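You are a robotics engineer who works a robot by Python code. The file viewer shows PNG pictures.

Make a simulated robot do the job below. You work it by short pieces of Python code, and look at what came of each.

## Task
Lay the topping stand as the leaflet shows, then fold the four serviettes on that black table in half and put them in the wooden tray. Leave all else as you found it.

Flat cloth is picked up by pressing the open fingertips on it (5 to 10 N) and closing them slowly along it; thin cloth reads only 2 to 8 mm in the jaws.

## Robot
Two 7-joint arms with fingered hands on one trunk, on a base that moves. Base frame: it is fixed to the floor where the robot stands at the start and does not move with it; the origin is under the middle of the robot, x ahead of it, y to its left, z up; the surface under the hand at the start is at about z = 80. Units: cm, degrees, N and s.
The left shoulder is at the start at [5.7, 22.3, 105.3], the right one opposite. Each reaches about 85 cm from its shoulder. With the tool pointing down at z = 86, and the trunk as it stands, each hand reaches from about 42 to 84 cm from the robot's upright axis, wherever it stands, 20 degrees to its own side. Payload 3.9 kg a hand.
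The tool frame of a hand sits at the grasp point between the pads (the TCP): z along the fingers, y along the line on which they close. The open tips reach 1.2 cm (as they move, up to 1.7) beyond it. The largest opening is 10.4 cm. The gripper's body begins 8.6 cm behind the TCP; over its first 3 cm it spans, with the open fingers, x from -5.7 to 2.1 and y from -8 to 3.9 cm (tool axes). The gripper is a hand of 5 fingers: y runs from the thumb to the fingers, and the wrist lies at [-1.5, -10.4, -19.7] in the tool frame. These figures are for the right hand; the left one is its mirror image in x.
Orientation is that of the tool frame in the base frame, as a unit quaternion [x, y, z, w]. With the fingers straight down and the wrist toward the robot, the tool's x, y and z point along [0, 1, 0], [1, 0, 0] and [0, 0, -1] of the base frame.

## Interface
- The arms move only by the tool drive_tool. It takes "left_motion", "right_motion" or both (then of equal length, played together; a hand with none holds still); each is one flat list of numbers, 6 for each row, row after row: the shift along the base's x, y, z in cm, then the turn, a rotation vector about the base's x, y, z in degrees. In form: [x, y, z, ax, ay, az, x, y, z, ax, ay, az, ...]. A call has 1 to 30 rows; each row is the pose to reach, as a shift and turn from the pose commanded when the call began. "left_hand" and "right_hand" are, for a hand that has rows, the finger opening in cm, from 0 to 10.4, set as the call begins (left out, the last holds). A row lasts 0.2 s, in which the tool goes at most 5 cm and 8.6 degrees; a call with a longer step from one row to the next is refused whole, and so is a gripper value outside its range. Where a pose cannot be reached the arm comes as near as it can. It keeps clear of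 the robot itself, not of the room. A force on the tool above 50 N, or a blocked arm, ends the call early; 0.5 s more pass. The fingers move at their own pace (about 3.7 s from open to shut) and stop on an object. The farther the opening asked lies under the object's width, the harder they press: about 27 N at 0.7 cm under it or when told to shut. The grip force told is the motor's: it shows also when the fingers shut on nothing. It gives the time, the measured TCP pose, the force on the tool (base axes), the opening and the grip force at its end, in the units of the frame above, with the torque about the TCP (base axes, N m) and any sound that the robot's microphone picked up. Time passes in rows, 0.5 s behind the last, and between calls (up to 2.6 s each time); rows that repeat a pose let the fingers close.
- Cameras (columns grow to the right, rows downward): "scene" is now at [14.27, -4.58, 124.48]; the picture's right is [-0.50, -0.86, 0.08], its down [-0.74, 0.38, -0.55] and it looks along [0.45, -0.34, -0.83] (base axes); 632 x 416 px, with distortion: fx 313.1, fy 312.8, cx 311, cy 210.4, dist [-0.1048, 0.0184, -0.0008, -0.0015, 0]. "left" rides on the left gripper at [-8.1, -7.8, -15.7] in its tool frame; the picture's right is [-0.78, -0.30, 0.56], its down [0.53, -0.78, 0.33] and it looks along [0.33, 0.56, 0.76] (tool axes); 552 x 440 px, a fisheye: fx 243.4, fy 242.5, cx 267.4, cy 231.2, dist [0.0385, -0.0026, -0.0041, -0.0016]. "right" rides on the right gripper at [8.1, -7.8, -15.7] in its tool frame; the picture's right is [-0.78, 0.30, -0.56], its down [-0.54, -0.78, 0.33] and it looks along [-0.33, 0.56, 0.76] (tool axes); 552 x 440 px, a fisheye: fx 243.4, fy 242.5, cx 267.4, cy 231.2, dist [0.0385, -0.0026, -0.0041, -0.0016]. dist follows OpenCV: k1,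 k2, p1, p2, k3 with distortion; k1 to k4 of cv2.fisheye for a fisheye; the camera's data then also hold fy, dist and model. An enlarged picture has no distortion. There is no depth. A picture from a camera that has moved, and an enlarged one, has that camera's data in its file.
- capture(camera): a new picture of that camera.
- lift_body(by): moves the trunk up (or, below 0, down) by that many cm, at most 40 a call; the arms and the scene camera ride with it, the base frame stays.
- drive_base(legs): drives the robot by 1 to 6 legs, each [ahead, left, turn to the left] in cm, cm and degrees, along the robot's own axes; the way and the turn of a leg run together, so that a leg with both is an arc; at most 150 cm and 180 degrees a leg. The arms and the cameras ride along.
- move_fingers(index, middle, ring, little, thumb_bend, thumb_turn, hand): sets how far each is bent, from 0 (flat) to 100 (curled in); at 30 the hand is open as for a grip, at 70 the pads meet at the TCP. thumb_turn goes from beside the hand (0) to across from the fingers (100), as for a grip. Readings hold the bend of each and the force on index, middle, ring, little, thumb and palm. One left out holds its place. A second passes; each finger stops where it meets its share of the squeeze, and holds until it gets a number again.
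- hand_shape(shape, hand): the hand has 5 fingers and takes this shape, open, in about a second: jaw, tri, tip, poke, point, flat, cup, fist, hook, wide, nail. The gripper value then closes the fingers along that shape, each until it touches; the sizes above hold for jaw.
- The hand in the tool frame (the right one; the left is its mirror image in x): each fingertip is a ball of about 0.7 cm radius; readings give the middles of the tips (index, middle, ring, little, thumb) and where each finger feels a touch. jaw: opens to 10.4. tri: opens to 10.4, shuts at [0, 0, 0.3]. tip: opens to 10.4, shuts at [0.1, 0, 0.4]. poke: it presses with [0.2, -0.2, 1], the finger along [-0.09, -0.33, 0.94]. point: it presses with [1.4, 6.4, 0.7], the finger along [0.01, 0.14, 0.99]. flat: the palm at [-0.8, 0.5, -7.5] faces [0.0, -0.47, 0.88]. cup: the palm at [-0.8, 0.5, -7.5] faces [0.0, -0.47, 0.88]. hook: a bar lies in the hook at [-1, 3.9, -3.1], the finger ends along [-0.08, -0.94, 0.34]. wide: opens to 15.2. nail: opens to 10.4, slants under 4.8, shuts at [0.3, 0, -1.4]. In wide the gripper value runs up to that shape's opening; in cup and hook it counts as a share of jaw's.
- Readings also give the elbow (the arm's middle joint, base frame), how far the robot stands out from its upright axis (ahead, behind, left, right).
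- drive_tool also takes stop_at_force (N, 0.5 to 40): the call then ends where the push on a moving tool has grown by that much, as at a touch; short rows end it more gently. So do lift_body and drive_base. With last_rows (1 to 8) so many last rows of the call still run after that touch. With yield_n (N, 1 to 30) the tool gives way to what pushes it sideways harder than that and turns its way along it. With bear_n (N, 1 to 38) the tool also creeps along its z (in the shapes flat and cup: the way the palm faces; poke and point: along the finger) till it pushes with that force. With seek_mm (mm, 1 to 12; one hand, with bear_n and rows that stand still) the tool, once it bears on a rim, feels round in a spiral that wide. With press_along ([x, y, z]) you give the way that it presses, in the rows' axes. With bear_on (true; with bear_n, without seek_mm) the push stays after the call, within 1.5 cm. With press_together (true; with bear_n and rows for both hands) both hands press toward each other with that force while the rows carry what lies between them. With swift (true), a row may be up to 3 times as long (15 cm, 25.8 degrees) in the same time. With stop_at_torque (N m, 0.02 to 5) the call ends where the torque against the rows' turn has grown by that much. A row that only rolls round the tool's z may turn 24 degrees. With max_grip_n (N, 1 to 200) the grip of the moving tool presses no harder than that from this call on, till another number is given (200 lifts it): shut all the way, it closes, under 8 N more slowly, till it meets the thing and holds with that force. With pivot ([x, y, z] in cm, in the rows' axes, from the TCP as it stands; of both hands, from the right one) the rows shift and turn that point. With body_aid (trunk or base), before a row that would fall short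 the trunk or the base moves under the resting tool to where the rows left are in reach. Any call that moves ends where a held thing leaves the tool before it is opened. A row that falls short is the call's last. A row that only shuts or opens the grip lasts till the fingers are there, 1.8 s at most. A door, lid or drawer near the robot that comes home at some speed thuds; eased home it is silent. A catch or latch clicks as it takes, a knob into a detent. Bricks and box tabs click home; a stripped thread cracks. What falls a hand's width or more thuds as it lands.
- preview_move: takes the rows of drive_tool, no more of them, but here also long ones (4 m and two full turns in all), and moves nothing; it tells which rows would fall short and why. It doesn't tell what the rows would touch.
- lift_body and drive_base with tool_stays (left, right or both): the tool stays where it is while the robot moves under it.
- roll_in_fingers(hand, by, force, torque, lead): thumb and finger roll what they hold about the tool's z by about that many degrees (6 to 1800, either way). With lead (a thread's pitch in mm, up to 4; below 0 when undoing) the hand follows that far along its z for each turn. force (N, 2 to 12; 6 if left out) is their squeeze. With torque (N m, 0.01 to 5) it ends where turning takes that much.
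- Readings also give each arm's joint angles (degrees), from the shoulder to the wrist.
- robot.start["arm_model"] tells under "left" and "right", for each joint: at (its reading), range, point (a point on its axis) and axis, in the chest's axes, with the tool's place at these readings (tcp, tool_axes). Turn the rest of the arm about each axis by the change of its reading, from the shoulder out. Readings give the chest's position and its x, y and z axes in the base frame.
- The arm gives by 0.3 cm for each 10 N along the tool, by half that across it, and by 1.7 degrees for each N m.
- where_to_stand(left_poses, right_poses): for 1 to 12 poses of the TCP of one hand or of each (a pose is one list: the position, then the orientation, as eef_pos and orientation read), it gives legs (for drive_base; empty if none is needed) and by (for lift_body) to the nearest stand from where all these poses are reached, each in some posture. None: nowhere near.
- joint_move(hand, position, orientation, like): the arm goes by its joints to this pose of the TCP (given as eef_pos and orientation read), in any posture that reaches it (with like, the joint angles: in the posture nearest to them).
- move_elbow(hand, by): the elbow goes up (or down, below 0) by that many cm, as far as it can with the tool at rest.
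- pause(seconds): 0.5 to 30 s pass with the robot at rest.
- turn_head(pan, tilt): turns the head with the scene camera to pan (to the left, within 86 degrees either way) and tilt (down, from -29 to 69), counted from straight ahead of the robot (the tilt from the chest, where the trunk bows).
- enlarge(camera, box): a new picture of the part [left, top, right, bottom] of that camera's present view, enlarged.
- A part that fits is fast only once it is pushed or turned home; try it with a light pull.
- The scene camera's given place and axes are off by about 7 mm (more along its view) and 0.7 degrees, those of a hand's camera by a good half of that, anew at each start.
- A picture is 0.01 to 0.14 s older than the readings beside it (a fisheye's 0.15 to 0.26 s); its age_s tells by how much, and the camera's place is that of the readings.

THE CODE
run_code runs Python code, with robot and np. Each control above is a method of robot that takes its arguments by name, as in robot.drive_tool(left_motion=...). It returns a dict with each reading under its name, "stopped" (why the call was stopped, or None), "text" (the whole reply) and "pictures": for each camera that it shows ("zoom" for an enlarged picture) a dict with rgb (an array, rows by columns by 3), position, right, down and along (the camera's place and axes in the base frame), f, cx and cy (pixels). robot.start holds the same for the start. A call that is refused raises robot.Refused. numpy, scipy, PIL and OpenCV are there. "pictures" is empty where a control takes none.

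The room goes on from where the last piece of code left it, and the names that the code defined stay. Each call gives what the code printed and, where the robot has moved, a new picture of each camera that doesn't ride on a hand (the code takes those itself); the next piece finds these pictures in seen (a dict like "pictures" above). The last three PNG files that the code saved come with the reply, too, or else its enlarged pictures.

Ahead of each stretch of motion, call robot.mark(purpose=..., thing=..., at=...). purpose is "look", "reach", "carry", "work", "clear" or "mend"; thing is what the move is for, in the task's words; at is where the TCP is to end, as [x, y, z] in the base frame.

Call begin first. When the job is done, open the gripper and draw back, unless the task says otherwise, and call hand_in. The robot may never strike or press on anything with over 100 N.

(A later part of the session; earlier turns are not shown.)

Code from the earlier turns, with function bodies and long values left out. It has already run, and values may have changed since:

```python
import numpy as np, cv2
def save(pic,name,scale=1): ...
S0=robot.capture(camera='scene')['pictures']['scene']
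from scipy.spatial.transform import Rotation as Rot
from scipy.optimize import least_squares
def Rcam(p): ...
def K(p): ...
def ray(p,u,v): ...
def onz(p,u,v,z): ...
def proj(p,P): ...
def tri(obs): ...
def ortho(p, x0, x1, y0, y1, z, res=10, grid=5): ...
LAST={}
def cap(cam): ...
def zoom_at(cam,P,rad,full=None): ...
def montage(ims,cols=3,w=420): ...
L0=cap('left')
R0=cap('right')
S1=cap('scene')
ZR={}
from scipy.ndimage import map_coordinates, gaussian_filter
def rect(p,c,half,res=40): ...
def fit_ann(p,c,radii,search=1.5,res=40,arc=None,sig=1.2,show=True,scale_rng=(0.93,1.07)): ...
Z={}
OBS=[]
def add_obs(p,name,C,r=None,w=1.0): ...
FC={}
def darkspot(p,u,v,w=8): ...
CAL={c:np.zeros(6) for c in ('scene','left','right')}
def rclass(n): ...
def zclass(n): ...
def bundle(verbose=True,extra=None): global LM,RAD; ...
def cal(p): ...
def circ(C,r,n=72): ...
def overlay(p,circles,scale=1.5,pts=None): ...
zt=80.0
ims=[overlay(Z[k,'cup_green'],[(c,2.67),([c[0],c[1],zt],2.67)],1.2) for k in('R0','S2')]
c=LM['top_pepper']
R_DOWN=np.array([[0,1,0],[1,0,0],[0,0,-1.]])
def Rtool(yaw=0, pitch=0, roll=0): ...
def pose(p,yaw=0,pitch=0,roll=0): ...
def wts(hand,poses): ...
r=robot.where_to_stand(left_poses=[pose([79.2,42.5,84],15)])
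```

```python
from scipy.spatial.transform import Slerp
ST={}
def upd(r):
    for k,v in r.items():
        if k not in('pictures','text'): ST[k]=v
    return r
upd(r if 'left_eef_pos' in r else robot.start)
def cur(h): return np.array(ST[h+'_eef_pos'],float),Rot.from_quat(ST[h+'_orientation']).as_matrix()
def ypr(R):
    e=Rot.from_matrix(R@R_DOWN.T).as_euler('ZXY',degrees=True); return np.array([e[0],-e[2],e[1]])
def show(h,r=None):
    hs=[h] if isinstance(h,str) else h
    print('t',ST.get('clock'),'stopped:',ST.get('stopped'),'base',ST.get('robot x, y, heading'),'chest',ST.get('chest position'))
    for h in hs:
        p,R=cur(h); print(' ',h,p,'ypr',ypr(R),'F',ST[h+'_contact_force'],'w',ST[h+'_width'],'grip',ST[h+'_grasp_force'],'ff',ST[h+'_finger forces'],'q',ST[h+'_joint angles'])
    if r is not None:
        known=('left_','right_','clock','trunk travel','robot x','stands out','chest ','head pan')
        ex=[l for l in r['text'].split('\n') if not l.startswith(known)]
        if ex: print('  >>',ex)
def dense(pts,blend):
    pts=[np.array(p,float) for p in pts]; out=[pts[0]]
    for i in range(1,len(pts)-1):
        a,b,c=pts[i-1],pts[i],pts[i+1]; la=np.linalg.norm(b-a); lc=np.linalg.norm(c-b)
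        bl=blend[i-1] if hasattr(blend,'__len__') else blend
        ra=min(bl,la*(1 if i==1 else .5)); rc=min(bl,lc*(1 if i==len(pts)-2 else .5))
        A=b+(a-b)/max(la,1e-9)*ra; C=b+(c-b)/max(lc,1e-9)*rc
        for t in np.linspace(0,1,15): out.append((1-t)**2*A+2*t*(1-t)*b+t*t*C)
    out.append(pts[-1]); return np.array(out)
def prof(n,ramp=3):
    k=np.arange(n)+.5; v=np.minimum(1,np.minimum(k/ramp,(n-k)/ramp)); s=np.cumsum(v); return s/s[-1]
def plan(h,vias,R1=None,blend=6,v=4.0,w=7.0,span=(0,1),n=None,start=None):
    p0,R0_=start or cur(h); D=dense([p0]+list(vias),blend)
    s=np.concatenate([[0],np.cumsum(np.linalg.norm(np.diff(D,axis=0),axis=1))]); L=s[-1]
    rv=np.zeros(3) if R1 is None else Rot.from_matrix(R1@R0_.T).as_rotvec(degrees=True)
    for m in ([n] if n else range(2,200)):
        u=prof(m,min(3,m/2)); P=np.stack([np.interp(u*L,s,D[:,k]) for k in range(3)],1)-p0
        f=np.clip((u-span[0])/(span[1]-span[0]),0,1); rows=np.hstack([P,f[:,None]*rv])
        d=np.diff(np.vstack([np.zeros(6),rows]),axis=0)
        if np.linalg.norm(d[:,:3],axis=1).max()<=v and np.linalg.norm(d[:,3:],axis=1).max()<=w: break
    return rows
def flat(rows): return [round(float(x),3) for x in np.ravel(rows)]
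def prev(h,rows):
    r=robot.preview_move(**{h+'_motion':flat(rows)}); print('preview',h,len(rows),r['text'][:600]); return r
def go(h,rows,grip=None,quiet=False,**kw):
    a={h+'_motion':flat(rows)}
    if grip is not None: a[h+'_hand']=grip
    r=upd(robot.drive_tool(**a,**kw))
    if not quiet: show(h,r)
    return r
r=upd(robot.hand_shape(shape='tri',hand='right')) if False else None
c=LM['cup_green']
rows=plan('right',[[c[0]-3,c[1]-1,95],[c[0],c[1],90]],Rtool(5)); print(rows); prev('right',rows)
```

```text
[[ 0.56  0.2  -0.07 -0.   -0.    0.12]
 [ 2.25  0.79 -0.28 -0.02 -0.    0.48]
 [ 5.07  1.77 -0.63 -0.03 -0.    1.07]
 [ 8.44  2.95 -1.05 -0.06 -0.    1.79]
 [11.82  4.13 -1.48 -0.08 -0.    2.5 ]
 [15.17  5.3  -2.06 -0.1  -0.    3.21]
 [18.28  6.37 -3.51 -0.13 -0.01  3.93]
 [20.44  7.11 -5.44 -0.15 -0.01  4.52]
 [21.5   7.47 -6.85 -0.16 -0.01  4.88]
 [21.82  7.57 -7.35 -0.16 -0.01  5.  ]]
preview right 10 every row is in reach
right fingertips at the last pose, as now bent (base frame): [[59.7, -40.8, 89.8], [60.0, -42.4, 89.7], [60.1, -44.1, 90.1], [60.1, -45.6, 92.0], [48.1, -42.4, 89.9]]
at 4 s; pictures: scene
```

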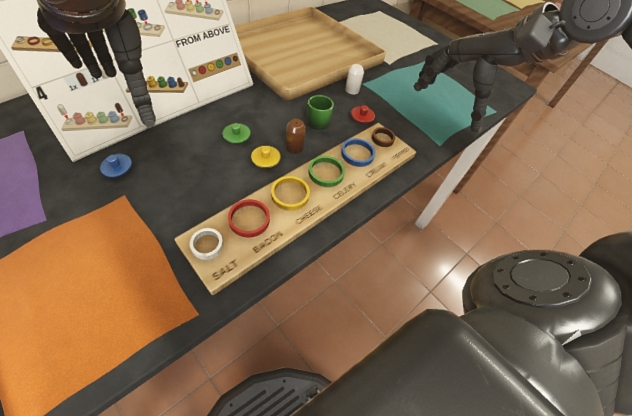

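```python
robot.mark(purpose='reach',thing='green cup',at=[54.1,-42.0,84.0])
r=upd(robot.hand_shape(shape='tri',hand='right')); show('right',r); print(ST['right_fingertips'],ST['right_bend'])
rows=plan('right',[[c[0]-3,c[1]-1,95],[c[0],c[1],90]],Rtool(5))
go('right',rows,8.0); print(ST['right_fingertips'],ST['right_bend'])
R1=cap('right'); save(R1,'r.png',2)
```

```text
t 4.4 stopped: None base [0.15, 0.12, -0.1] chest [1.79, -0.24, 105.9]
  right [ 32.25 -49.52  97.33] ypr [-0.   -0.    0.16] F [-0.2, -0.2, -0.2] w 10.21 grip 0.1 ff [0.1, 0.0, 0.0, 0.0, 0.0, 0.1] q [57.2, 130.5, -47.5, 120.4, 117.5, -46.4, -2.2]
[[0.9, 5.82, 0.33], [-0.83, 5.9, 0.36], [-2.46, -0.77, -4.99], [-3.72, -0.91, -5.62], [0.01, -5.87, 0.14]] [31.0, 30.0, 92.0, 92.0, 30.0, 97.0]
t 7.6 stopped: None base [0.15, 0.12, -0.1] chest [1.94, -0.23, 105.89]
  right [ 54.   -41.9   90.14] ypr [ 4.94 -0.    0.  ] F [-0.2, 0.0, 0.0] w 7.88 grip 0.0 ff [0.0, 0.1, 0.0, 0.1, 0.0, 0.0] q [-18.4, 120.5, 14.0, 99.2, 103.2, -34.3, 18.7]
  >> ["right joints allow a turn about the tool's z of: [150.0, -120.0]"]
[[0.85, 4.73, 0.42], [-0.93, 4.62, 0.41], [-2.51, -0.66, -5.57], [-3.59, -0.77, -6.3], [0.03, -4.77, 0.27]] [39.0, 40.0, 95.0, 96.0, 40.0, 99.0]
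at 8 s; pictures: scene, r.png
```

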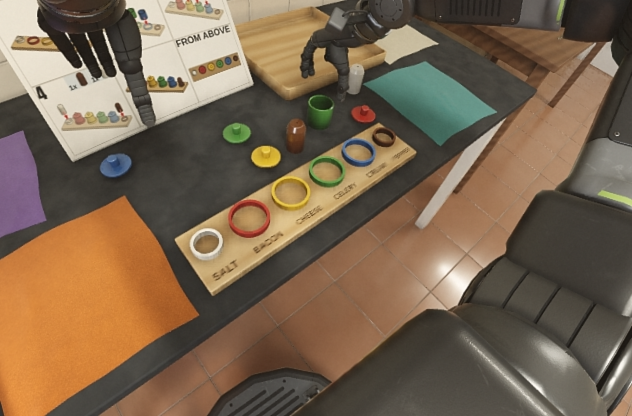

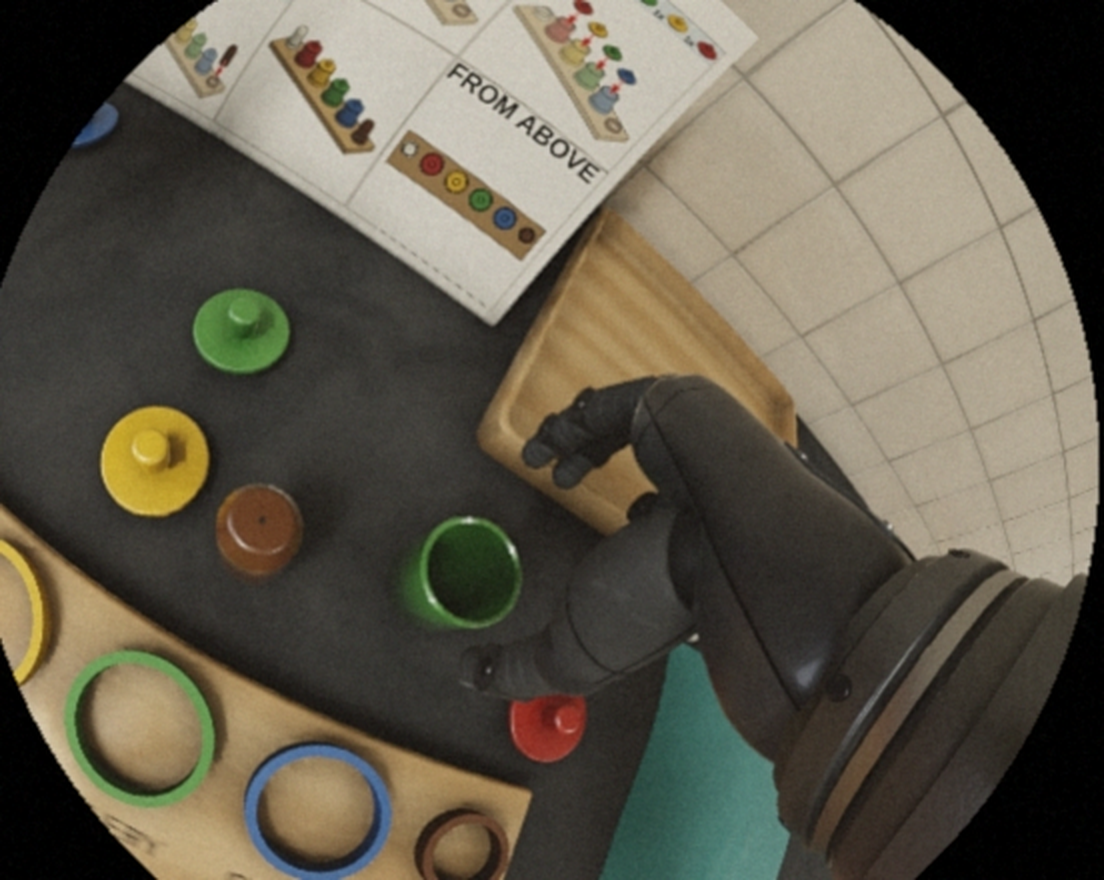

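```python
def add_obs2(p,name,C,r=None,w=1.0):
    q=cal(p); d=np.array(C)-q['position']; rng=np.linalg.norm(d)
    OBS.append(dict(cam=p['cam'],o=np.array(p['position'],float),R=Rcam(p),name=name,d=np.linalg.solve(Rcam(q),d/rng),s=None if r is None else r/rng,w=w))
RADII={'ring':(2.80,3.27),'ringS':(1.9,2.38),'cup':(2.39,2.66)}
def measure(cam,names,add=True,search=0.8):
    ims=[]; out={}
    full=cal(LAST[cam])
    for n in names:
        c=LM[n]
        if n.startswith('top'):
            z=zoom_at(cam,c,2.5,full); q=cal(z); u,v=proj(q,c)[0]
            g=gaussian_filter(z['rgb'].astype(float).sum(-1),2); W=int(q['f']*0.7/np.linalg.norm(c-q['position']))
            u0,v0=int(u),int(v); sub=g[max(0,v0-W):v0+W,max(0,u0-W):u0+W]; i=np.unravel_index(np.argmin(sub),sub.shape)
            uv=darkspot(z,max(0,u0-W)+i[1],max(0,v0-W)+i[0],max(8,W//3)); C=onz(q,*uv,c[2]); im=z['rgb'].copy(); cv2.circle(im,(int(uv[0]),int(uv[1])),12,(255,0,255),1)
            print(n,C,'d',C-c); ims.append(im); out[n]=C
            if add: add_obs2(z,n,C)
            continue
        rad=RADII[rclass(n)]; z=zoom_at(cam,c,rad[1]+1.0,full)
        C,rs,im,s=fit_ann(cal(z),c,rad,search=search,scale_rng=(0.96,1.04)); ims.append(im); out[n]=(C,rs)
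        print(n,C,'d',C-c,rs,round(s,2),'f',z['f'])
        if add: add_obs2(z,n,C,rs.mean(),0.5 if z['f']<400 else 1)
    save(montage(ims,4,300),'m.png'); return out
measure('right',['cup_green','ring_green','ring_blue','top_pepper'])
bundle()
```

```text
cup_green [ 54.02 -41.9   85.54] d [-0.04  0.08  0.  ] [2.37 2.68] 1.16 f 1667.9
ring_green [ 40.01 -33.05  83.58] d [0.02 0.07 0.  ] [2.79 3.26] 0.98 f 316.9
ring_blue [ 40.76 -41.43  83.58] d [0.04 0.09 0.  ] [2.78 3.26] 1.16 f 747.3
top_pepper [ 49.94 -32.91  86.95] d [-0.04  0.06  0.  ]
scene [ 0.39  0.03 -1.3   0.16  0.24  0.02] sd [0.19 0.19 0.16 0.13 0.19 0.12]
left [ 0.3   0.07  0.1  -0.14  0.09 -0.15] sd [0.16 0.16 0.19 0.19 0.17 0.14]
right [ 0.14 -0.09 -0.03  0.08  0.2  -0.43] sd [0.17 0.17 0.2  0.13 0.13 0.13]
cup_blue [34.07 36.89 85.46] sd [0.12 0.18 0.25]
cup_green [ 54.12 -41.95  85.46] sd [0.17 0.17 0.25]
cup_red [42.25 40.74 85.46] sd [0.16 0.23 0.25]
cup_yellow [79.27 42.58 85.46] sd [0.24 0.27 0.25]
ring_blue [ 40.8  -41.53  83.47] sd [0.15 0.16 0.24]
ring_green [ 40.05 -33.11  83.48] sd [0.14 0.14 0.24]
ring_pepper [ 41.44 -49.19  83.5 ] sd [0.17 0.17 0.25]
ring_red [ 38.56 -16.24  83.48] sd [0.12 0.11 0.24]
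ring_salt [37.89 -8.55 83.5 ] sd [0.12 0.1  0.25]
ring_yellow [ 39.3  -24.67  83.48] sd [0.13 0.13 0.24]
top_pepper [ 50.02 -32.94  86.88] sd [0.15 0.15 0.24]
top_salt [ 59.75 -56.74  86.88] sd [0.22 0.2  0.24]
{'cup': np.float64(2.531548540517006), 'ring': np.float64(3.0422534227203517), 'ringS': np.float64(2.145444197456492)}
rms 0.01255198489393841 worst [('left', 'cup_green', np.float64(0.03), np.float64(0.004)), ('right', 'ring_red', np.float64(0.03), np.float64(0.016)), ('left', 'cup_blue', np.float64(0.03), np.float64(0.004)), ('scene', 'cup_red', np.float64(0.02), np.float64(-0.012)), ('left', 'ring_green', np.float64(0.02), np.float64(0.001)), ('right', 'ring_green', np.float64(0.02), np.float64(0.002))]
at 8 s; pictures: m.png
```

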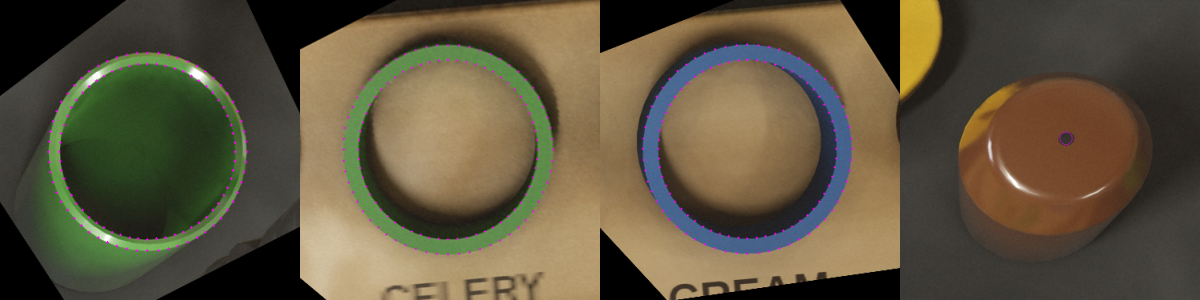

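```python
c=LM['cup_green']
go('right',plan('right',[[c[0],c[1],84.0]],Rtool(5),v=2.5))
r=go('right',np.zeros((2,6)),0,max_grip_n=9); print(ST['right_fingertips'],ST['right_bend'])
R2=cap('right'); z=zoom_at('right',[c[0],c[1],84],6,cal(R2)); save(overlay(z,[(c,2.66),(c-[0,0,5.2],2.66)],1.5),'z.png')
```

```text
t 8.9 stopped: None base [0.15, 0.12, -0.1] chest [1.94, -0.23, 105.89]
  right [ 54.14 -41.98  84.  ] ypr [ 4.94 -0.    0.  ] F [0.0, 0.0, -0.1] w 7.88 grip 0.0 ff [0.0, 0.0, 0.0, 0.0, 0.0, 0.1] q [-26.9, 121.2, 12.5, 99.4, 96.2, -25.0, 24.8]
  >> ["right joints allow a turn about the tool's z of: [0.0, 0.0]"]
t 11.5 stopped: None base [0.15, 0.12, -0.1] chest [1.95, -0.23, 105.89]
  right [ 54.08 -41.96  84.04] ypr [ 4.94 -0.    0.  ] F [0.2, 0.1, -0.2] w 4.64 grip 9.0 ff [3.9, 4.0, 0.0, 0.1, 8.1, 0.1] q [-26.7, 121.2, 12.3, 99.6, 96.0, -25.1, 24.9]
  >> ["right joints allow a turn about the tool's z of: [0.0, 0.0]"]
[[0.92, 2.86, 0.35], [-0.9, 3.1, 0.35], [-2.46, -0.69, -6.29], [-3.62, -0.74, -6.76], [-0.03, -3.21, 0.37]] [53.0, 52.0, 100.0, 100.0, 52.0, 100.0]
at 11 s; pictures: scene, z.png
```

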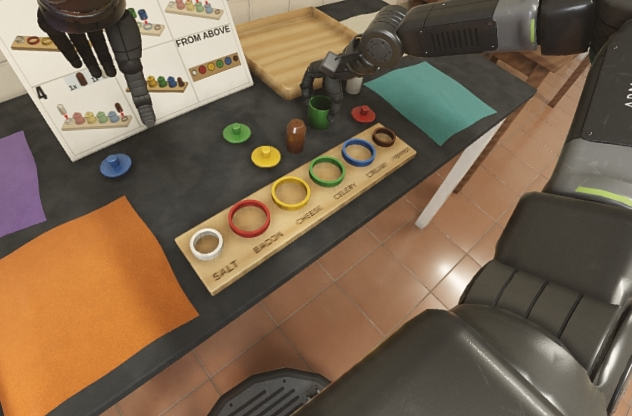

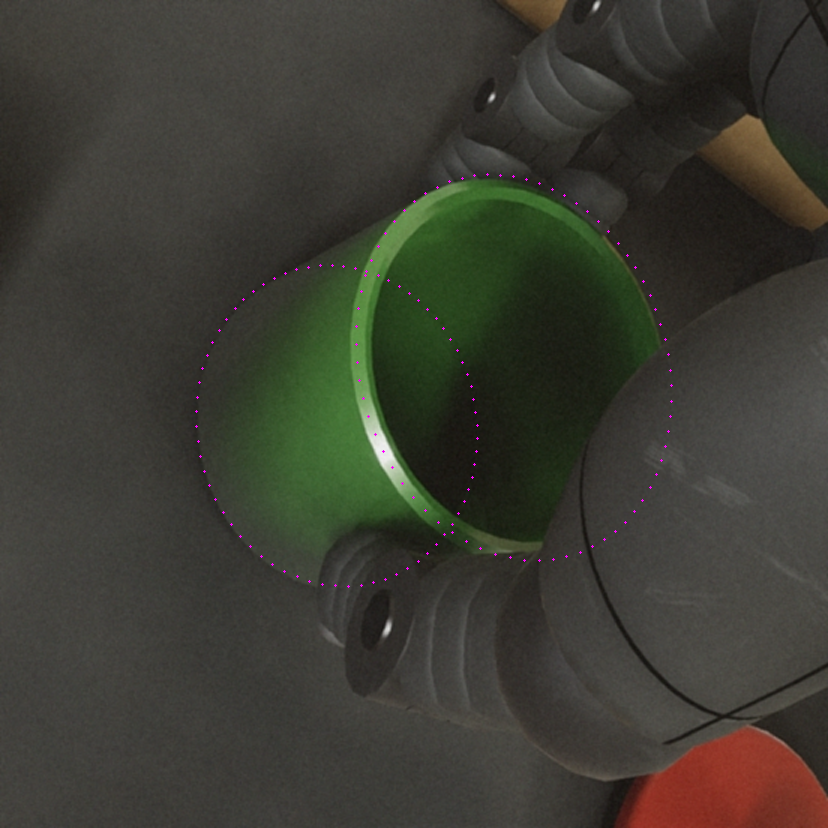

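```python
g=LM['ring_green']; p,_=cur('right')
robot.mark(purpose='carry',thing='green cup',at=[float(g[0]),float(g[1]),86.2])
rows=plan('right',[[p[0],p[1],92.5],[g[0]+0.1,g[1],92.5],[g[0]+0.1,g[1],88.0]],Rtool(5),blend=4,v=3.5); prev('right',rows)
go('right',rows); print(ST['right_fingertips'])
R3=cap('right'); S3=cap('scene'); p,_=cur('right'); cc=p+[0,0,1.42]
zr=zoom_at('right',p-[0,0,1.5],5.5,cal(R3)); zs=zoom_at('scene',p-[0,0,1.5],5.5,cal(S3))
save(montage([overlay(z,[(cc,2.66),(cc-[0,0,5.2],2.66),(g,2.8),(g,3.27)],1.5) for z in(zr,zs)],2,800),'z.png')
```

```text
preview right 11 every row is in reach
right fingertips at the last pose, as now bent (base frame): [[43.0, -31.9, 87.6], [43.4, -33.7, 87.6], [39.7, -35.5, 94.3], [39.8, -36.7, 94.8], [37.0, -33.4, 87.7]]
t 14.2 stopped: None base [0.15, 0.12, -0.1] chest [1.85, -0.22, 105.96]
  right [ 40.16 -33.08  87.97] ypr [ 4.94 -0.    0.  ] F [0.3, -0.2, -1.0] w 4.64 grip 8.9 ff [3.8, 3.9, 0.0, 0.0, 8.1, 0.0] q [10.8, 116.4, -9.6, 135.9, 70.5, -39.4, 56.4]
  >> ["right joints allow a turn about the tool's z of: [130.0, -10.0]"]
[[0.92, 2.86, 0.35], [-0.9, 3.1, 0.35], [-2.49, -0.52, -6.62], [-3.71, -0.49, -7.05], [-0.03, -3.21, 0.37]]
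at 14 s; pictures: scene, z.png
```

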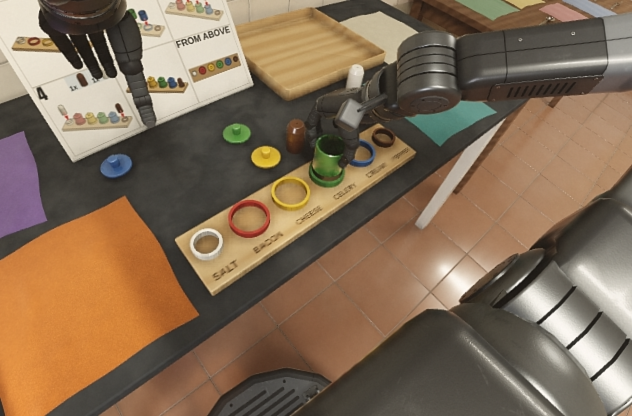

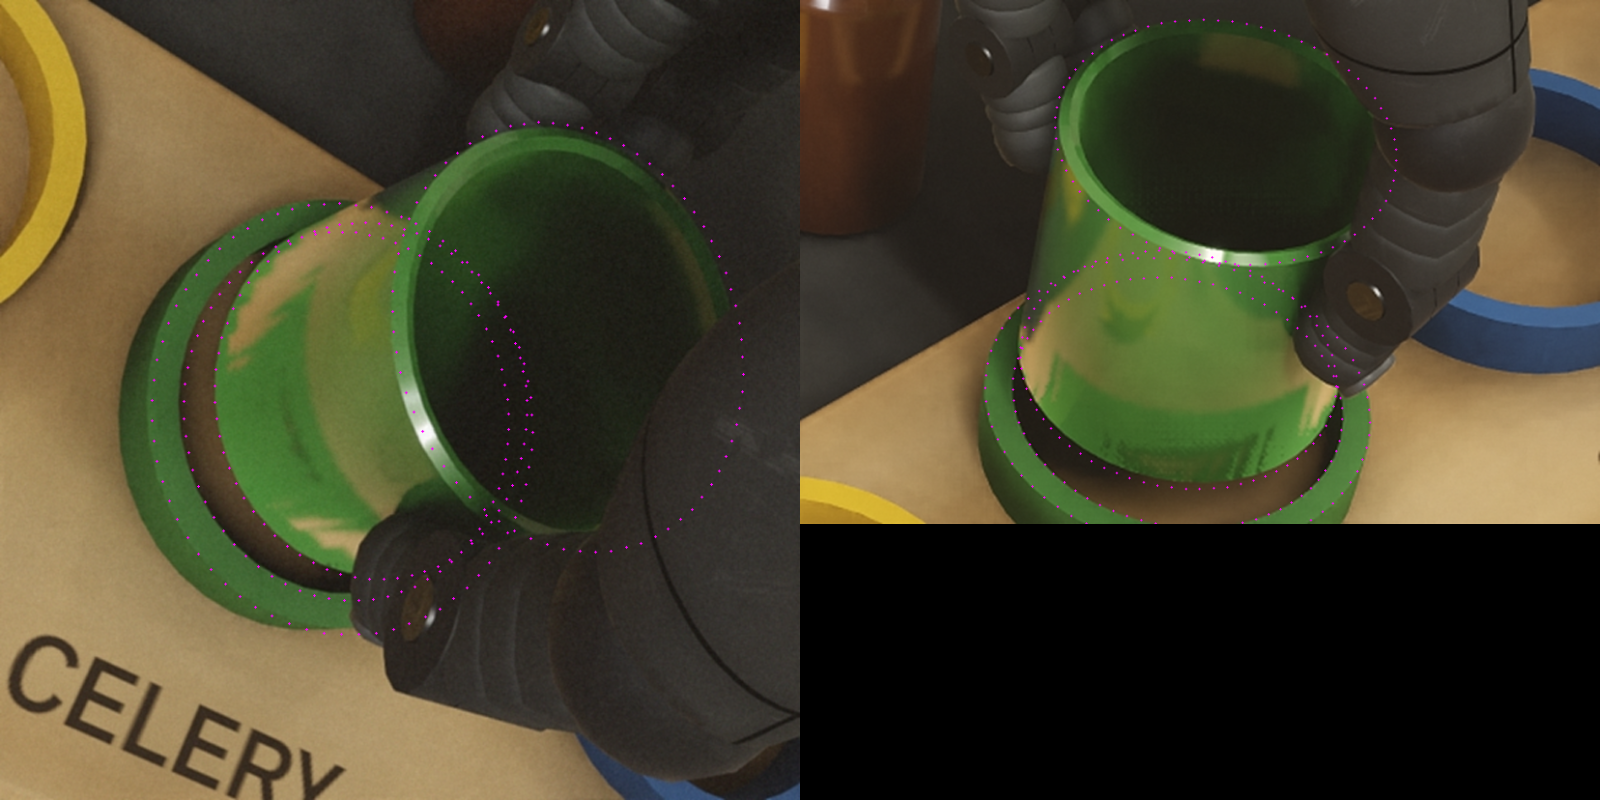

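```python
def fit_arc(q,c,radii,half_arc=70,search=0.4,res=50,sig=1.3,az_off=0,pol=None,scale=False):
    """fit centre (xy) of circles of fixed radii, using only the arc that faces the camera"""
    c=np.array(c,float); half=max(radii)+search+0.6
    im=rect(q,c,half,res); f=np.sqrt(im.astype(float)+4)
    gx=np.stack([gaussian_filter(f[...,k],sig,order=(0,1)) for k in range(3)],-1)
    gy=np.stack([gaussian_filter(f[...,k],sig,order=(1,0)) for k in range(3)],-1)
    d=q['position']-c; az=np.degrees(np.arctan2(d[1],d[0]))+az_off
    th=np.radians(az+np.linspace(-half_arc,half_arc,80)); dx,dy=np.cos(th),np.sin(th)
    def sc(CX,CY,k=1.):
        tot=0
        for r in radii:
            row=(half-(CX[...,None]+k*r*dx))*res; col=(half-(CY[...,None]+k*r*dy))*res; g=0
            for j in range(3): g=g+(map_coordinates(gy[...,j],[row,col],order=1)*dx+map_coordinates(gx[...,j],[row,col],order=1)*dy)**2
            tot=tot+(np.minimum(np.sqrt(g),1.2)**0.5).mean(-1)
        return tot/len(radii)
    G=np.arange(-search,search+1e-6,0.015); CX,CY=np.meshgrid(G,G,indexing='ij'); best=[]
    for k in (np.arange(0.97,1.031,0.005) if scale else [1.]):
        T=sc(CX,CY,k); i=np.unravel_index(np.argmax(T),T.shape); best.append((T[i],CX[i],CY[i],k))
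    s,a,b,k=max(best); im=im.copy()
    for r in radii:
        for t in th[::2]: cv2.circle(im,(int(round((half-b-k*r*np.sin(t))*res)),int(round((half-a-k*r*np.cos(t))*res))),1,(255,0,255),-1)
    return c+[a,b,0],s,im,k
def cup_vs_ring(zs_,cc,g,H=5.2,rc=2.66,rr=(2.80,3.28)):
    ims=[]; out=[]
    for z in zs_:
        q=cal(z)
        G,s1,i1,_=fit_arc(q,g,rr,80); B,s2,i2,_=fit_arc(q,cc-[0,0,H],(rc,),65); T,s3,i3,_=fit_arc(q,cc,(2.38,2.66),100)
        print(z['cam'],'ring',G,round(s1,2),'bottom',B,round(s2,2),'top',T,round(s3,2),'=> bottom-ring',(B-G)[:2],'top-ring',(T-G)[:2]); ims+=[i1,i2,i3]; out.append((G,B,T))
    save(montage(ims,3,400),'m.png'); return out
o=cup_vs_ring([zr,zs],cc,g)
```

```text
right ring [ 40.08 -33.    83.48] 0.78 bottom [ 39.76 -32.7   84.19] 0.97 top [ 40.07 -33.1   89.39] 0.69 => bottom-ring [-0.32  0.3 ] top-ring [-0.01 -0.11]
scene ring [ 40.05 -33.1   83.48] 0.73 bottom [ 40.25 -33.2   84.19] 0.94 top [ 40.1  -33.15  89.39] 0.77 => bottom-ring [ 0.2  -0.09] top-ring [ 0.05 -0.05]
at 14 s; pictures: m.png
```

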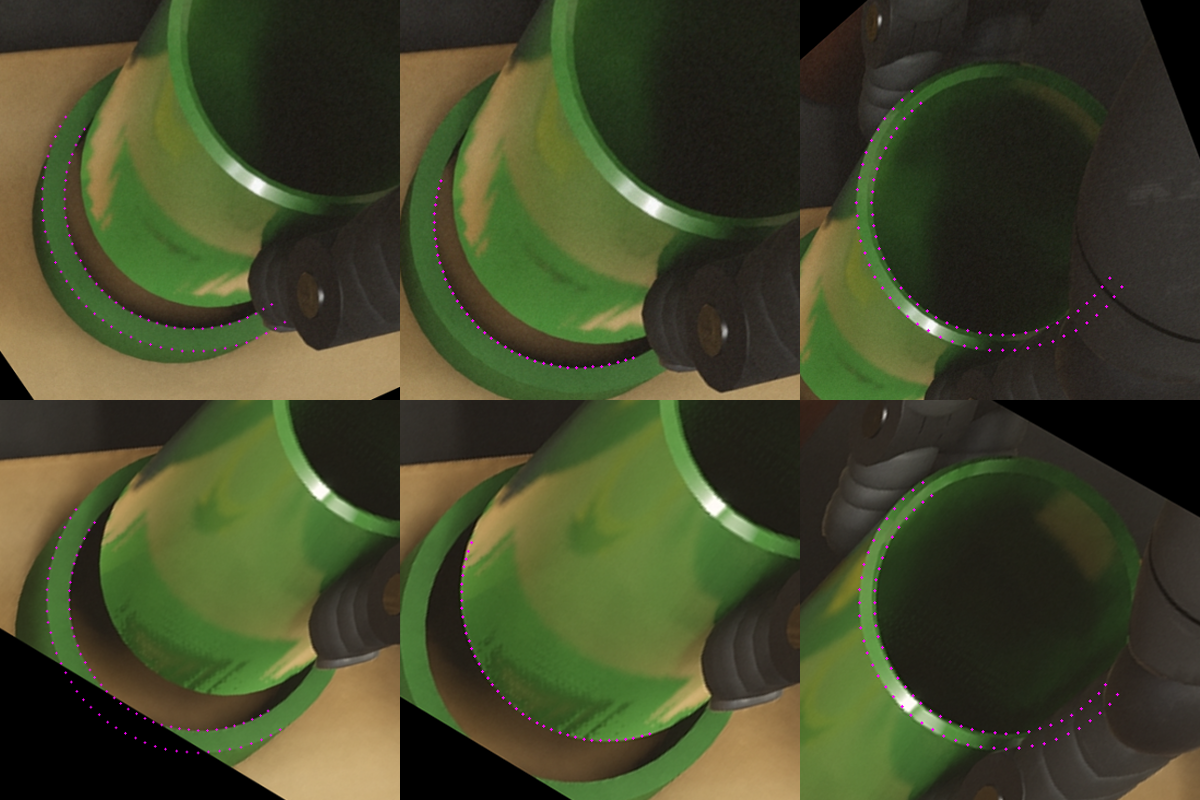

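```python
for H_ in (5.2,5.1,5.0):
    for z,(G,_,_) in zip((zr,zs),o):
        B,s2,i2,_=fit_arc(cal(z),cc-[0,0,H_],(2.66,),65,search=0.2); print(H_,z['cam'],(B-G)[:2],round(s2,2))
```

```text
5.2 right [ 0.13 -0.04] 0.95
5.2 scene [ 0.21 -0.09] 0.94
5.1 right [ 0.09 -0.03] 0.95
5.1 scene [ 0.15 -0.03] 0.94
5.0 right [0.06 0.  ] 0.95
5.0 scene [0.07 0.03] 0.95
at 14 s; pictures: none, as the robot has not moved
```

```python
rows=np.array([[-0.06,0.02,-0.4,0,0,0],[-0.06,0.02,-0.9,0,0,0],[-0.06,0.02,-1.4,0,0,0],[-0.06,0.02,-1.8,0,0,0],[-0.06,0.02,-2.1,0,0,0],[-0.06,0.02,-2.35,0,0,0]])
r=go('right',rows,stop_at_force=3)
R4=cap('right'); p,_=cur('right'); cc=p+[0,0,1.42]
zr=zoom_at('right',p-[0,0,1.5],5.5,cal(R4)); zs=zoom_at('scene',p-[0,0,1.5],5.5,cal(cap('scene')))
save(montage([overlay(z,[(cc,2.66),(g,3.27)],1.2) for z in(zr,zs)],2,600),'z.png')
```

```text
t 16.1 stopped: stopped in row 6 (right hand): the force on the tool changed by as much as was asked; the commanded pose now lies on the row's line, as far along as the tool got base [0.15, 0.12, -0.1] chest [1.84, -0.21, 105.96]
  right [ 40.09 -33.13  86.04] ypr [ 4.94 -0.16  0.01] F [-0.1, 0.2, 0.4] w 4.64 grip 9.0 ff [3.9, 4.1, 0.0, 0.0, 8.4, 0.0] q [8.4, 113.3, -10.0, 136.1, 64.9, -40.3, 58.8]
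  >> ["right joints allow a turn about the tool's z of: [130.0, -10.0]", "stopped in row 6 (right hand): the force on the tool changed by as much as was asked; the commanded pose now lies on the row's line, as far along as the tool got"]
at 16 s; pictures: scene, z.png
```

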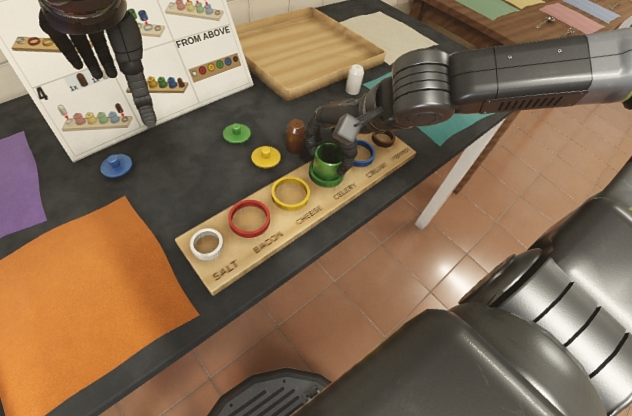

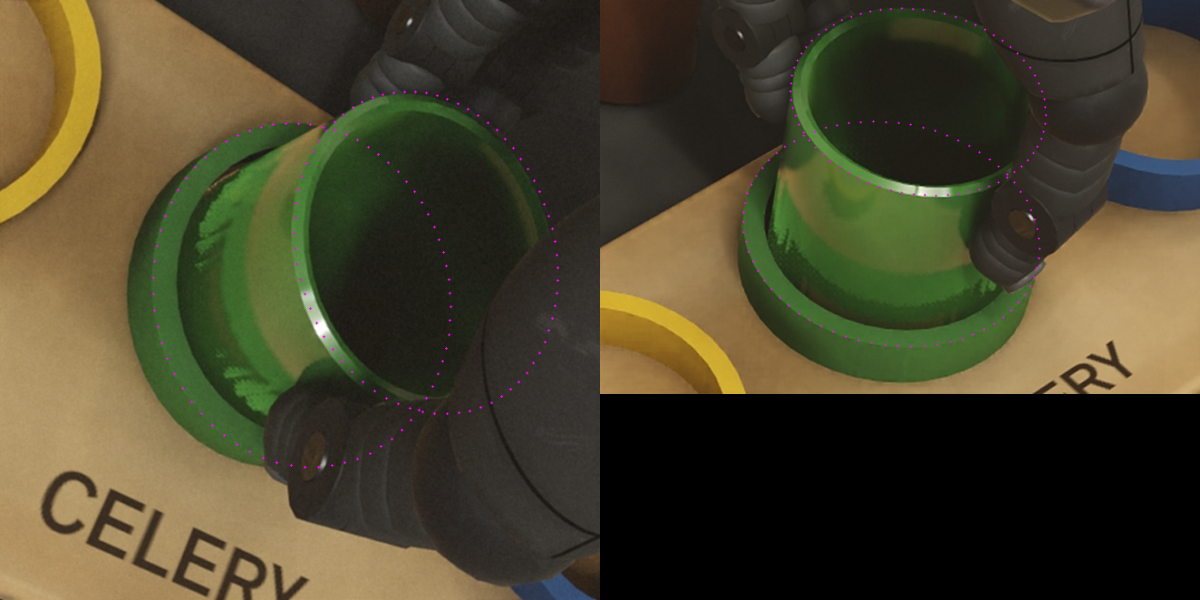

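```python
print('left leg foot',onz(cal(S1),545/2,727/2,0),'right leg foot',onz(cal(S0),884/2,476/2,0))
for zb in(20,30,40): print('base front',zb,onz(cal(S0),560/2,738/2,zb),onz(cal(S0),690/2,785/2,zb))
def pad(a,n): return np.vstack([a,np.repeat(a[-1:],n-len(a),0)]) if len(a)<n else a
def go2(rl,rr,gl=None,gr=None,quiet=False,**kw):
    n=max(len(rl),len(rr)); a=dict(left_motion=flat(pad(rl,n)),right_motion=flat(pad(rr,n)))
    if gl is not None: a['left_hand']=gl
    if gr is not None: a['right_hand']=gr
    r=upd(robot.drive_tool(**a,**kw))
    if not quiet: show(['left','right'],r)
    return r
def prev2(rl,rr):
    n=max(len(rl),len(rr)); r=robot.preview_move(left_motion=flat(pad(rl,n)),right_motion=flat(pad(rr,n))); print('preview',n,r['text'][:900]); return r
robot.mark(purpose='clear',thing='green cup',at=[42,-58,98])
go('right',np.zeros((1,6)),7.2)
p,_=cur('right'); rr=plan('right',[[p[0],p[1],96],[42,-58,98]],Rtool(5),blend=5); prev('right',rr); go('right',rr)
c=LM['cup_red']; rl=plan('left',[[c[0]+1,c[1]-6,97],[c[0],c[1],90]],Rtool(-25),blend=8); prev('left',rl)
```

```text
left leg foot [26.84 41.46  0.  ] right leg foot [  38.1  -105.61    0.  ]
base front 20 [23.98 -9.95 20.  ] [  8.16 -23.83  20.  ]
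base front 30 [22.98 -9.43 30.  ] [  8.66 -22.    30.  ]
base front 40 [21.99 -8.91 40.  ] [  9.17 -20.16  40.  ]
t 17.6 stopped: None base [0.15, 0.12, -0.1] chest [1.85, -0.22, 105.96]
  right [ 40.1  -33.13  86.04] ypr [ 4.94 -0.    0.  ] F [0.1, 0.0, 0.0] w 7.31 grip 0.0 ff [0.1, 0.0, 0.0, 0.0, 0.1, 0.1] q [8.4, 113.3, -10.1, 136.1, 64.8, -40.3, 58.8]
  >> ["right joints allow a turn about the tool's z of: [130.0, -10.0]"]
preview right 12 every row is in reach
right fingertips at the last pose, as now bent (base frame): [[46.2, -56.7, 97.5], [46.4, -58.4, 97.5], [41.6, -60.5, 103.5], [41.6, -61.6, 104.1], [37.6, -58.3, 97.6]]
t 20.3 stopped: None base [0.15, 0.12, -0.1] chest [1.85, -0.3, 105.92]
  right [ 42.01 -57.94  97.95] ypr [5.11 0.01 0.16] F [0.1, 0.4, 0.1] w 7.31 grip 0.1 ff [0.0, 0.0, 0.0, 0.0, 0.1, 0.1] q [40.0, 109.2, -27.0, 89.7, 116.2, -59.0, -16.3]
  >> ["right joints allow a turn about the tool's z of: [190.0, -90.0]"]
preview left 17 every row is in reach
left fingertips at the last pose, as now bent (base frame): [[47.1, 37.8, 89.8], [48.0, 39.3, 89.7], [48.8, 40.8, 90.1], [49.1, 42.3, 92.0], [36.8, 43.3, 89.9]]
at 20 s; pictures: scene
```

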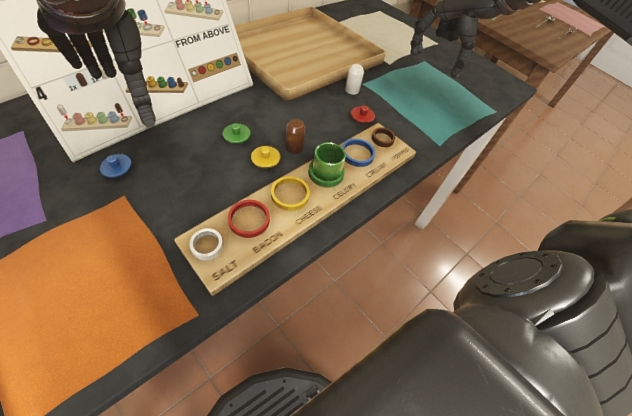

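```python
robot.mark(purpose='reach',thing='red cup',at=[42.3,40.7,84.0])
r=upd(robot.hand_shape(shape='tri',hand='left'))
c=LM['cup_red']; rl=plan('left',[[c[0]+1,c[1]-6,97],[c[0],c[1],90]],Rtool(-25),blend=8)
go('left',rl,7.8); print(ST['left_fingertips'])
L1=cap('left'); save(L1,'l.png',1.5)
OBS[:]=OBS
measure('left',['cup_red'])
bundle()
```

```text
t 25.2 stopped: None base [0.15, 0.12, -0.1] chest [1.66, -0.04, 106.08]
  left [42.15 40.84 90.1 ] ypr [-24.75   0.13  -0.22] F [-0.1, 0.0, 0.0] w 7.78 grip 0.0 ff [0.0, 0.0, 0.0, 0.0, 0.0, 0.0] q [92.0, 95.7, -75.0, 115.3, 97.5, -59.6, -5.5]
  >> ["left joints allow a turn about the tool's z of: [170.0, -170.0]"]
[[-0.89, 4.56, 0.36], [0.9, 4.64, 0.45], [2.5, -0.65, -5.6], [3.65, -0.79, -6.2], [-0.06, -4.7, 0.31]]
cup_red [42.29 41.06 85.46] d [0.04 0.32 0.  ] [2.38 2.69] 1.12 f 1637.3
scene [ 0.42 -0.04 -1.29  0.12  0.2   0.03] sd [0.18 0.18 0.16 0.12 0.18 0.09]
left [ 0.37 -0.04  0.15 -0.14  0.04 -0.08] sd [0.14 0.14 0.17 0.16 0.16 0.1 ]
right [ 0.19 -0.1   0.07  0.05  0.19 -0.44] sd [0.16 0.13 0.17 0.12 0.13 0.12]
cup_blue [34.15 37.01 85.35] sd [0.09 0.11 0.23]
cup_green [ 54.23 -42.04  85.35] sd [0.11 0.13 0.23]
cup_red [42.38 40.95 85.35] sd [0.09 0.09 0.23]
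cup_yellow [79.42 42.69 85.35] sd [0.2  0.17 0.23]
ring_blue [ 40.87 -41.61  83.38] sd [0.1  0.12 0.22]
ring_green [ 40.13 -33.17  83.39] sd [0.1  0.11 0.23]
ring_pepper [ 41.53 -49.28  83.4 ] sd [0.12 0.14 0.23]
ring_red [ 38.65 -16.28  83.39] sd [0.08 0.08 0.23]
ring_salt [37.98 -8.57 83.4 ] sd [0.08 0.07 0.23]
ring_yellow [ 39.39 -24.73  83.39] sd [0.09 0.09 0.23]
top_pepper [ 50.11 -33.01  86.8 ] sd [0.1  0.11 0.23]
top_salt [ 59.85 -56.83  86.8 ] sd [0.16 0.16 0.23]
{'cup': np.float64(2.5393040614299416), 'ring': np.float64(3.047372716132522), 'ringS': np.float64(2.1501350573009326)}
rms 0.02005022804049494 worst [('scene', 'cup_red', np.float64(0.08), np.float64(-0.009)), ('left', 'cup_blue', np.float64(0.04), np.float64(0.005)), ('left', 'cup_green', np.float64(0.03), np.float64(-0.001)), ('right', 'ring_green', np.float64(0.03), np.float64(0.002)), ('left', 'ring_green', np.float64(0.02), np.float64(-0.001)), ('right', 'ring_red', np.float64(0.02), np.float64(0.015))]
at 25 s; pictures: scene, l.png, m.png
```

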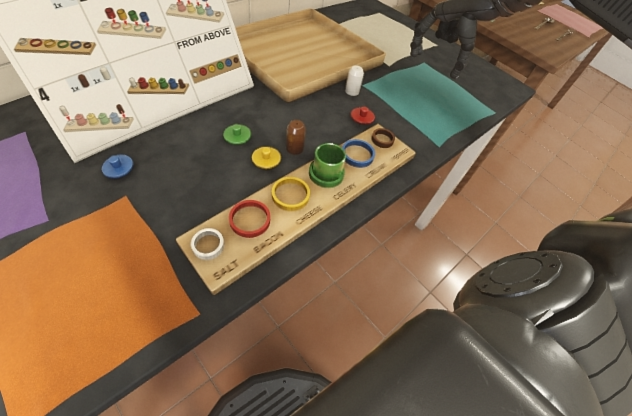

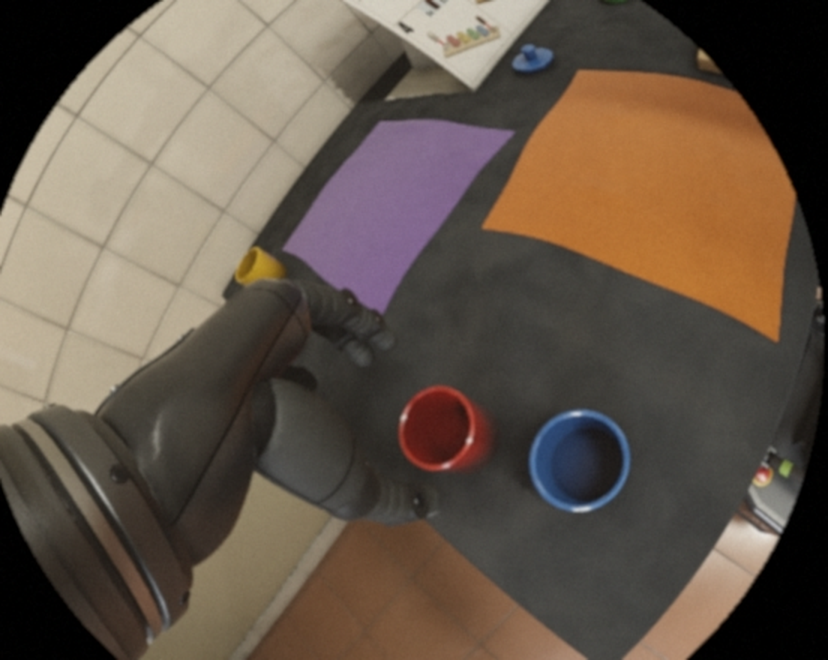

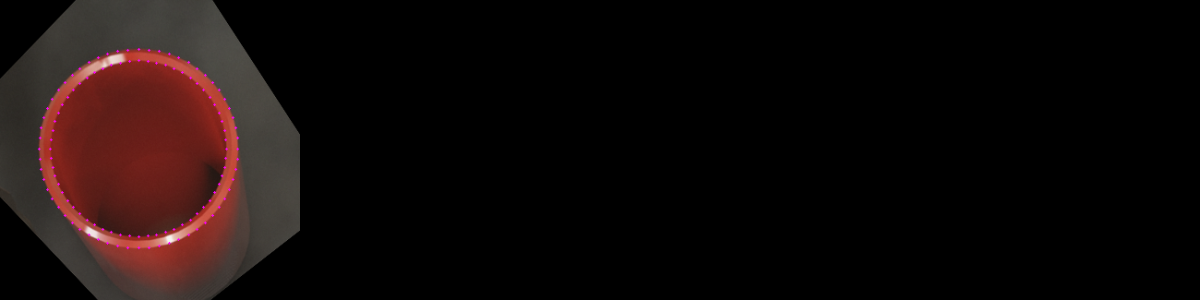

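```python
measure('left',['cup_blue','cup_yellow']); bundle(False); print({k:LM[k] for k in LM if k.startswith('cup')})
save(robot.enlarge(camera='scene',box=[0,0,260,165])['pictures']['zoom'],'z.png',2)
c=LM['cup_red']
go('left',plan('left',[[c[0],c[1],83.95]],Rtool(-25),v=2.5))
r=go('left',np.zeros((2,6)),0,max_grip_n=9); print(ST['left_fingertips'])
cap('left'); z=zoom_at('left',[c[0],c[1],84],6,cal(LAST['left'])); save(overlay(z,[(c,2.66),(c-[0,0,5.0],2.66)],1.2),'z2.png')
```

```text
cup_blue [34.24 37.09 85.35] d [0.09 0.08 0.  ] [2.38 2.69] 1.19 f 999.8
cup_yellow [80.05 42.93 85.35] d [0.63 0.24 0.  ] [2.4  2.75] 0.91 f 2059.2
{'cup_blue': array([34.24, 37.01, 85.29]), 'cup_green': array([ 54.23, -42.15,  85.3 ]), 'cup_red': array([42.44, 40.87, 85.29]), 'cup_yellow': array([79.61, 42.71, 85.29])}
t 27.3 stopped: None base [0.15, 0.12, -0.1] chest [1.73, -0.04, 105.89]
  left [42.44 40.93 84.04] ypr [-25.16   0.22   0.13] F [0.1, 0.1, 0.1] w 7.78 grip 0.1 ff [0.0, 0.0, 0.1, 0.0, 0.0, 0.0] q [89.4, 95.7, -83.6, 115.4, 93.4, -49.4, -7.0]
  >> ["left joints allow a turn about the tool's z of: [170.0, -160.0]"]
t 29.7 stopped: None base [0.15, 0.12, -0.1] chest [1.74, -0.03, 105.89]
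  left [42.43 40.9  83.97] ypr [-25.16   0.12   0.19] F [0.1, 0.0, 0.2] w 4.73 grip 8.7 ff [4.4, 4.1, 0.0, 0.0, 8.6, 0.1] q [89.4, 95.6, -83.7, 115.5, 93.3, -49.3, -7.0]
  >> ["left joints allow a turn about the tool's z of: [170.0, -160.0]"]
[[-0.92, 2.95, 0.43], [0.98, 2.98, 0.36], [2.53, -0.64, -6.19], [3.59, -0.8, -6.76], [-0.03, -3.2, 0.27]]
at 30 s; pictures: scene, m.png, z.png, z2.png
```

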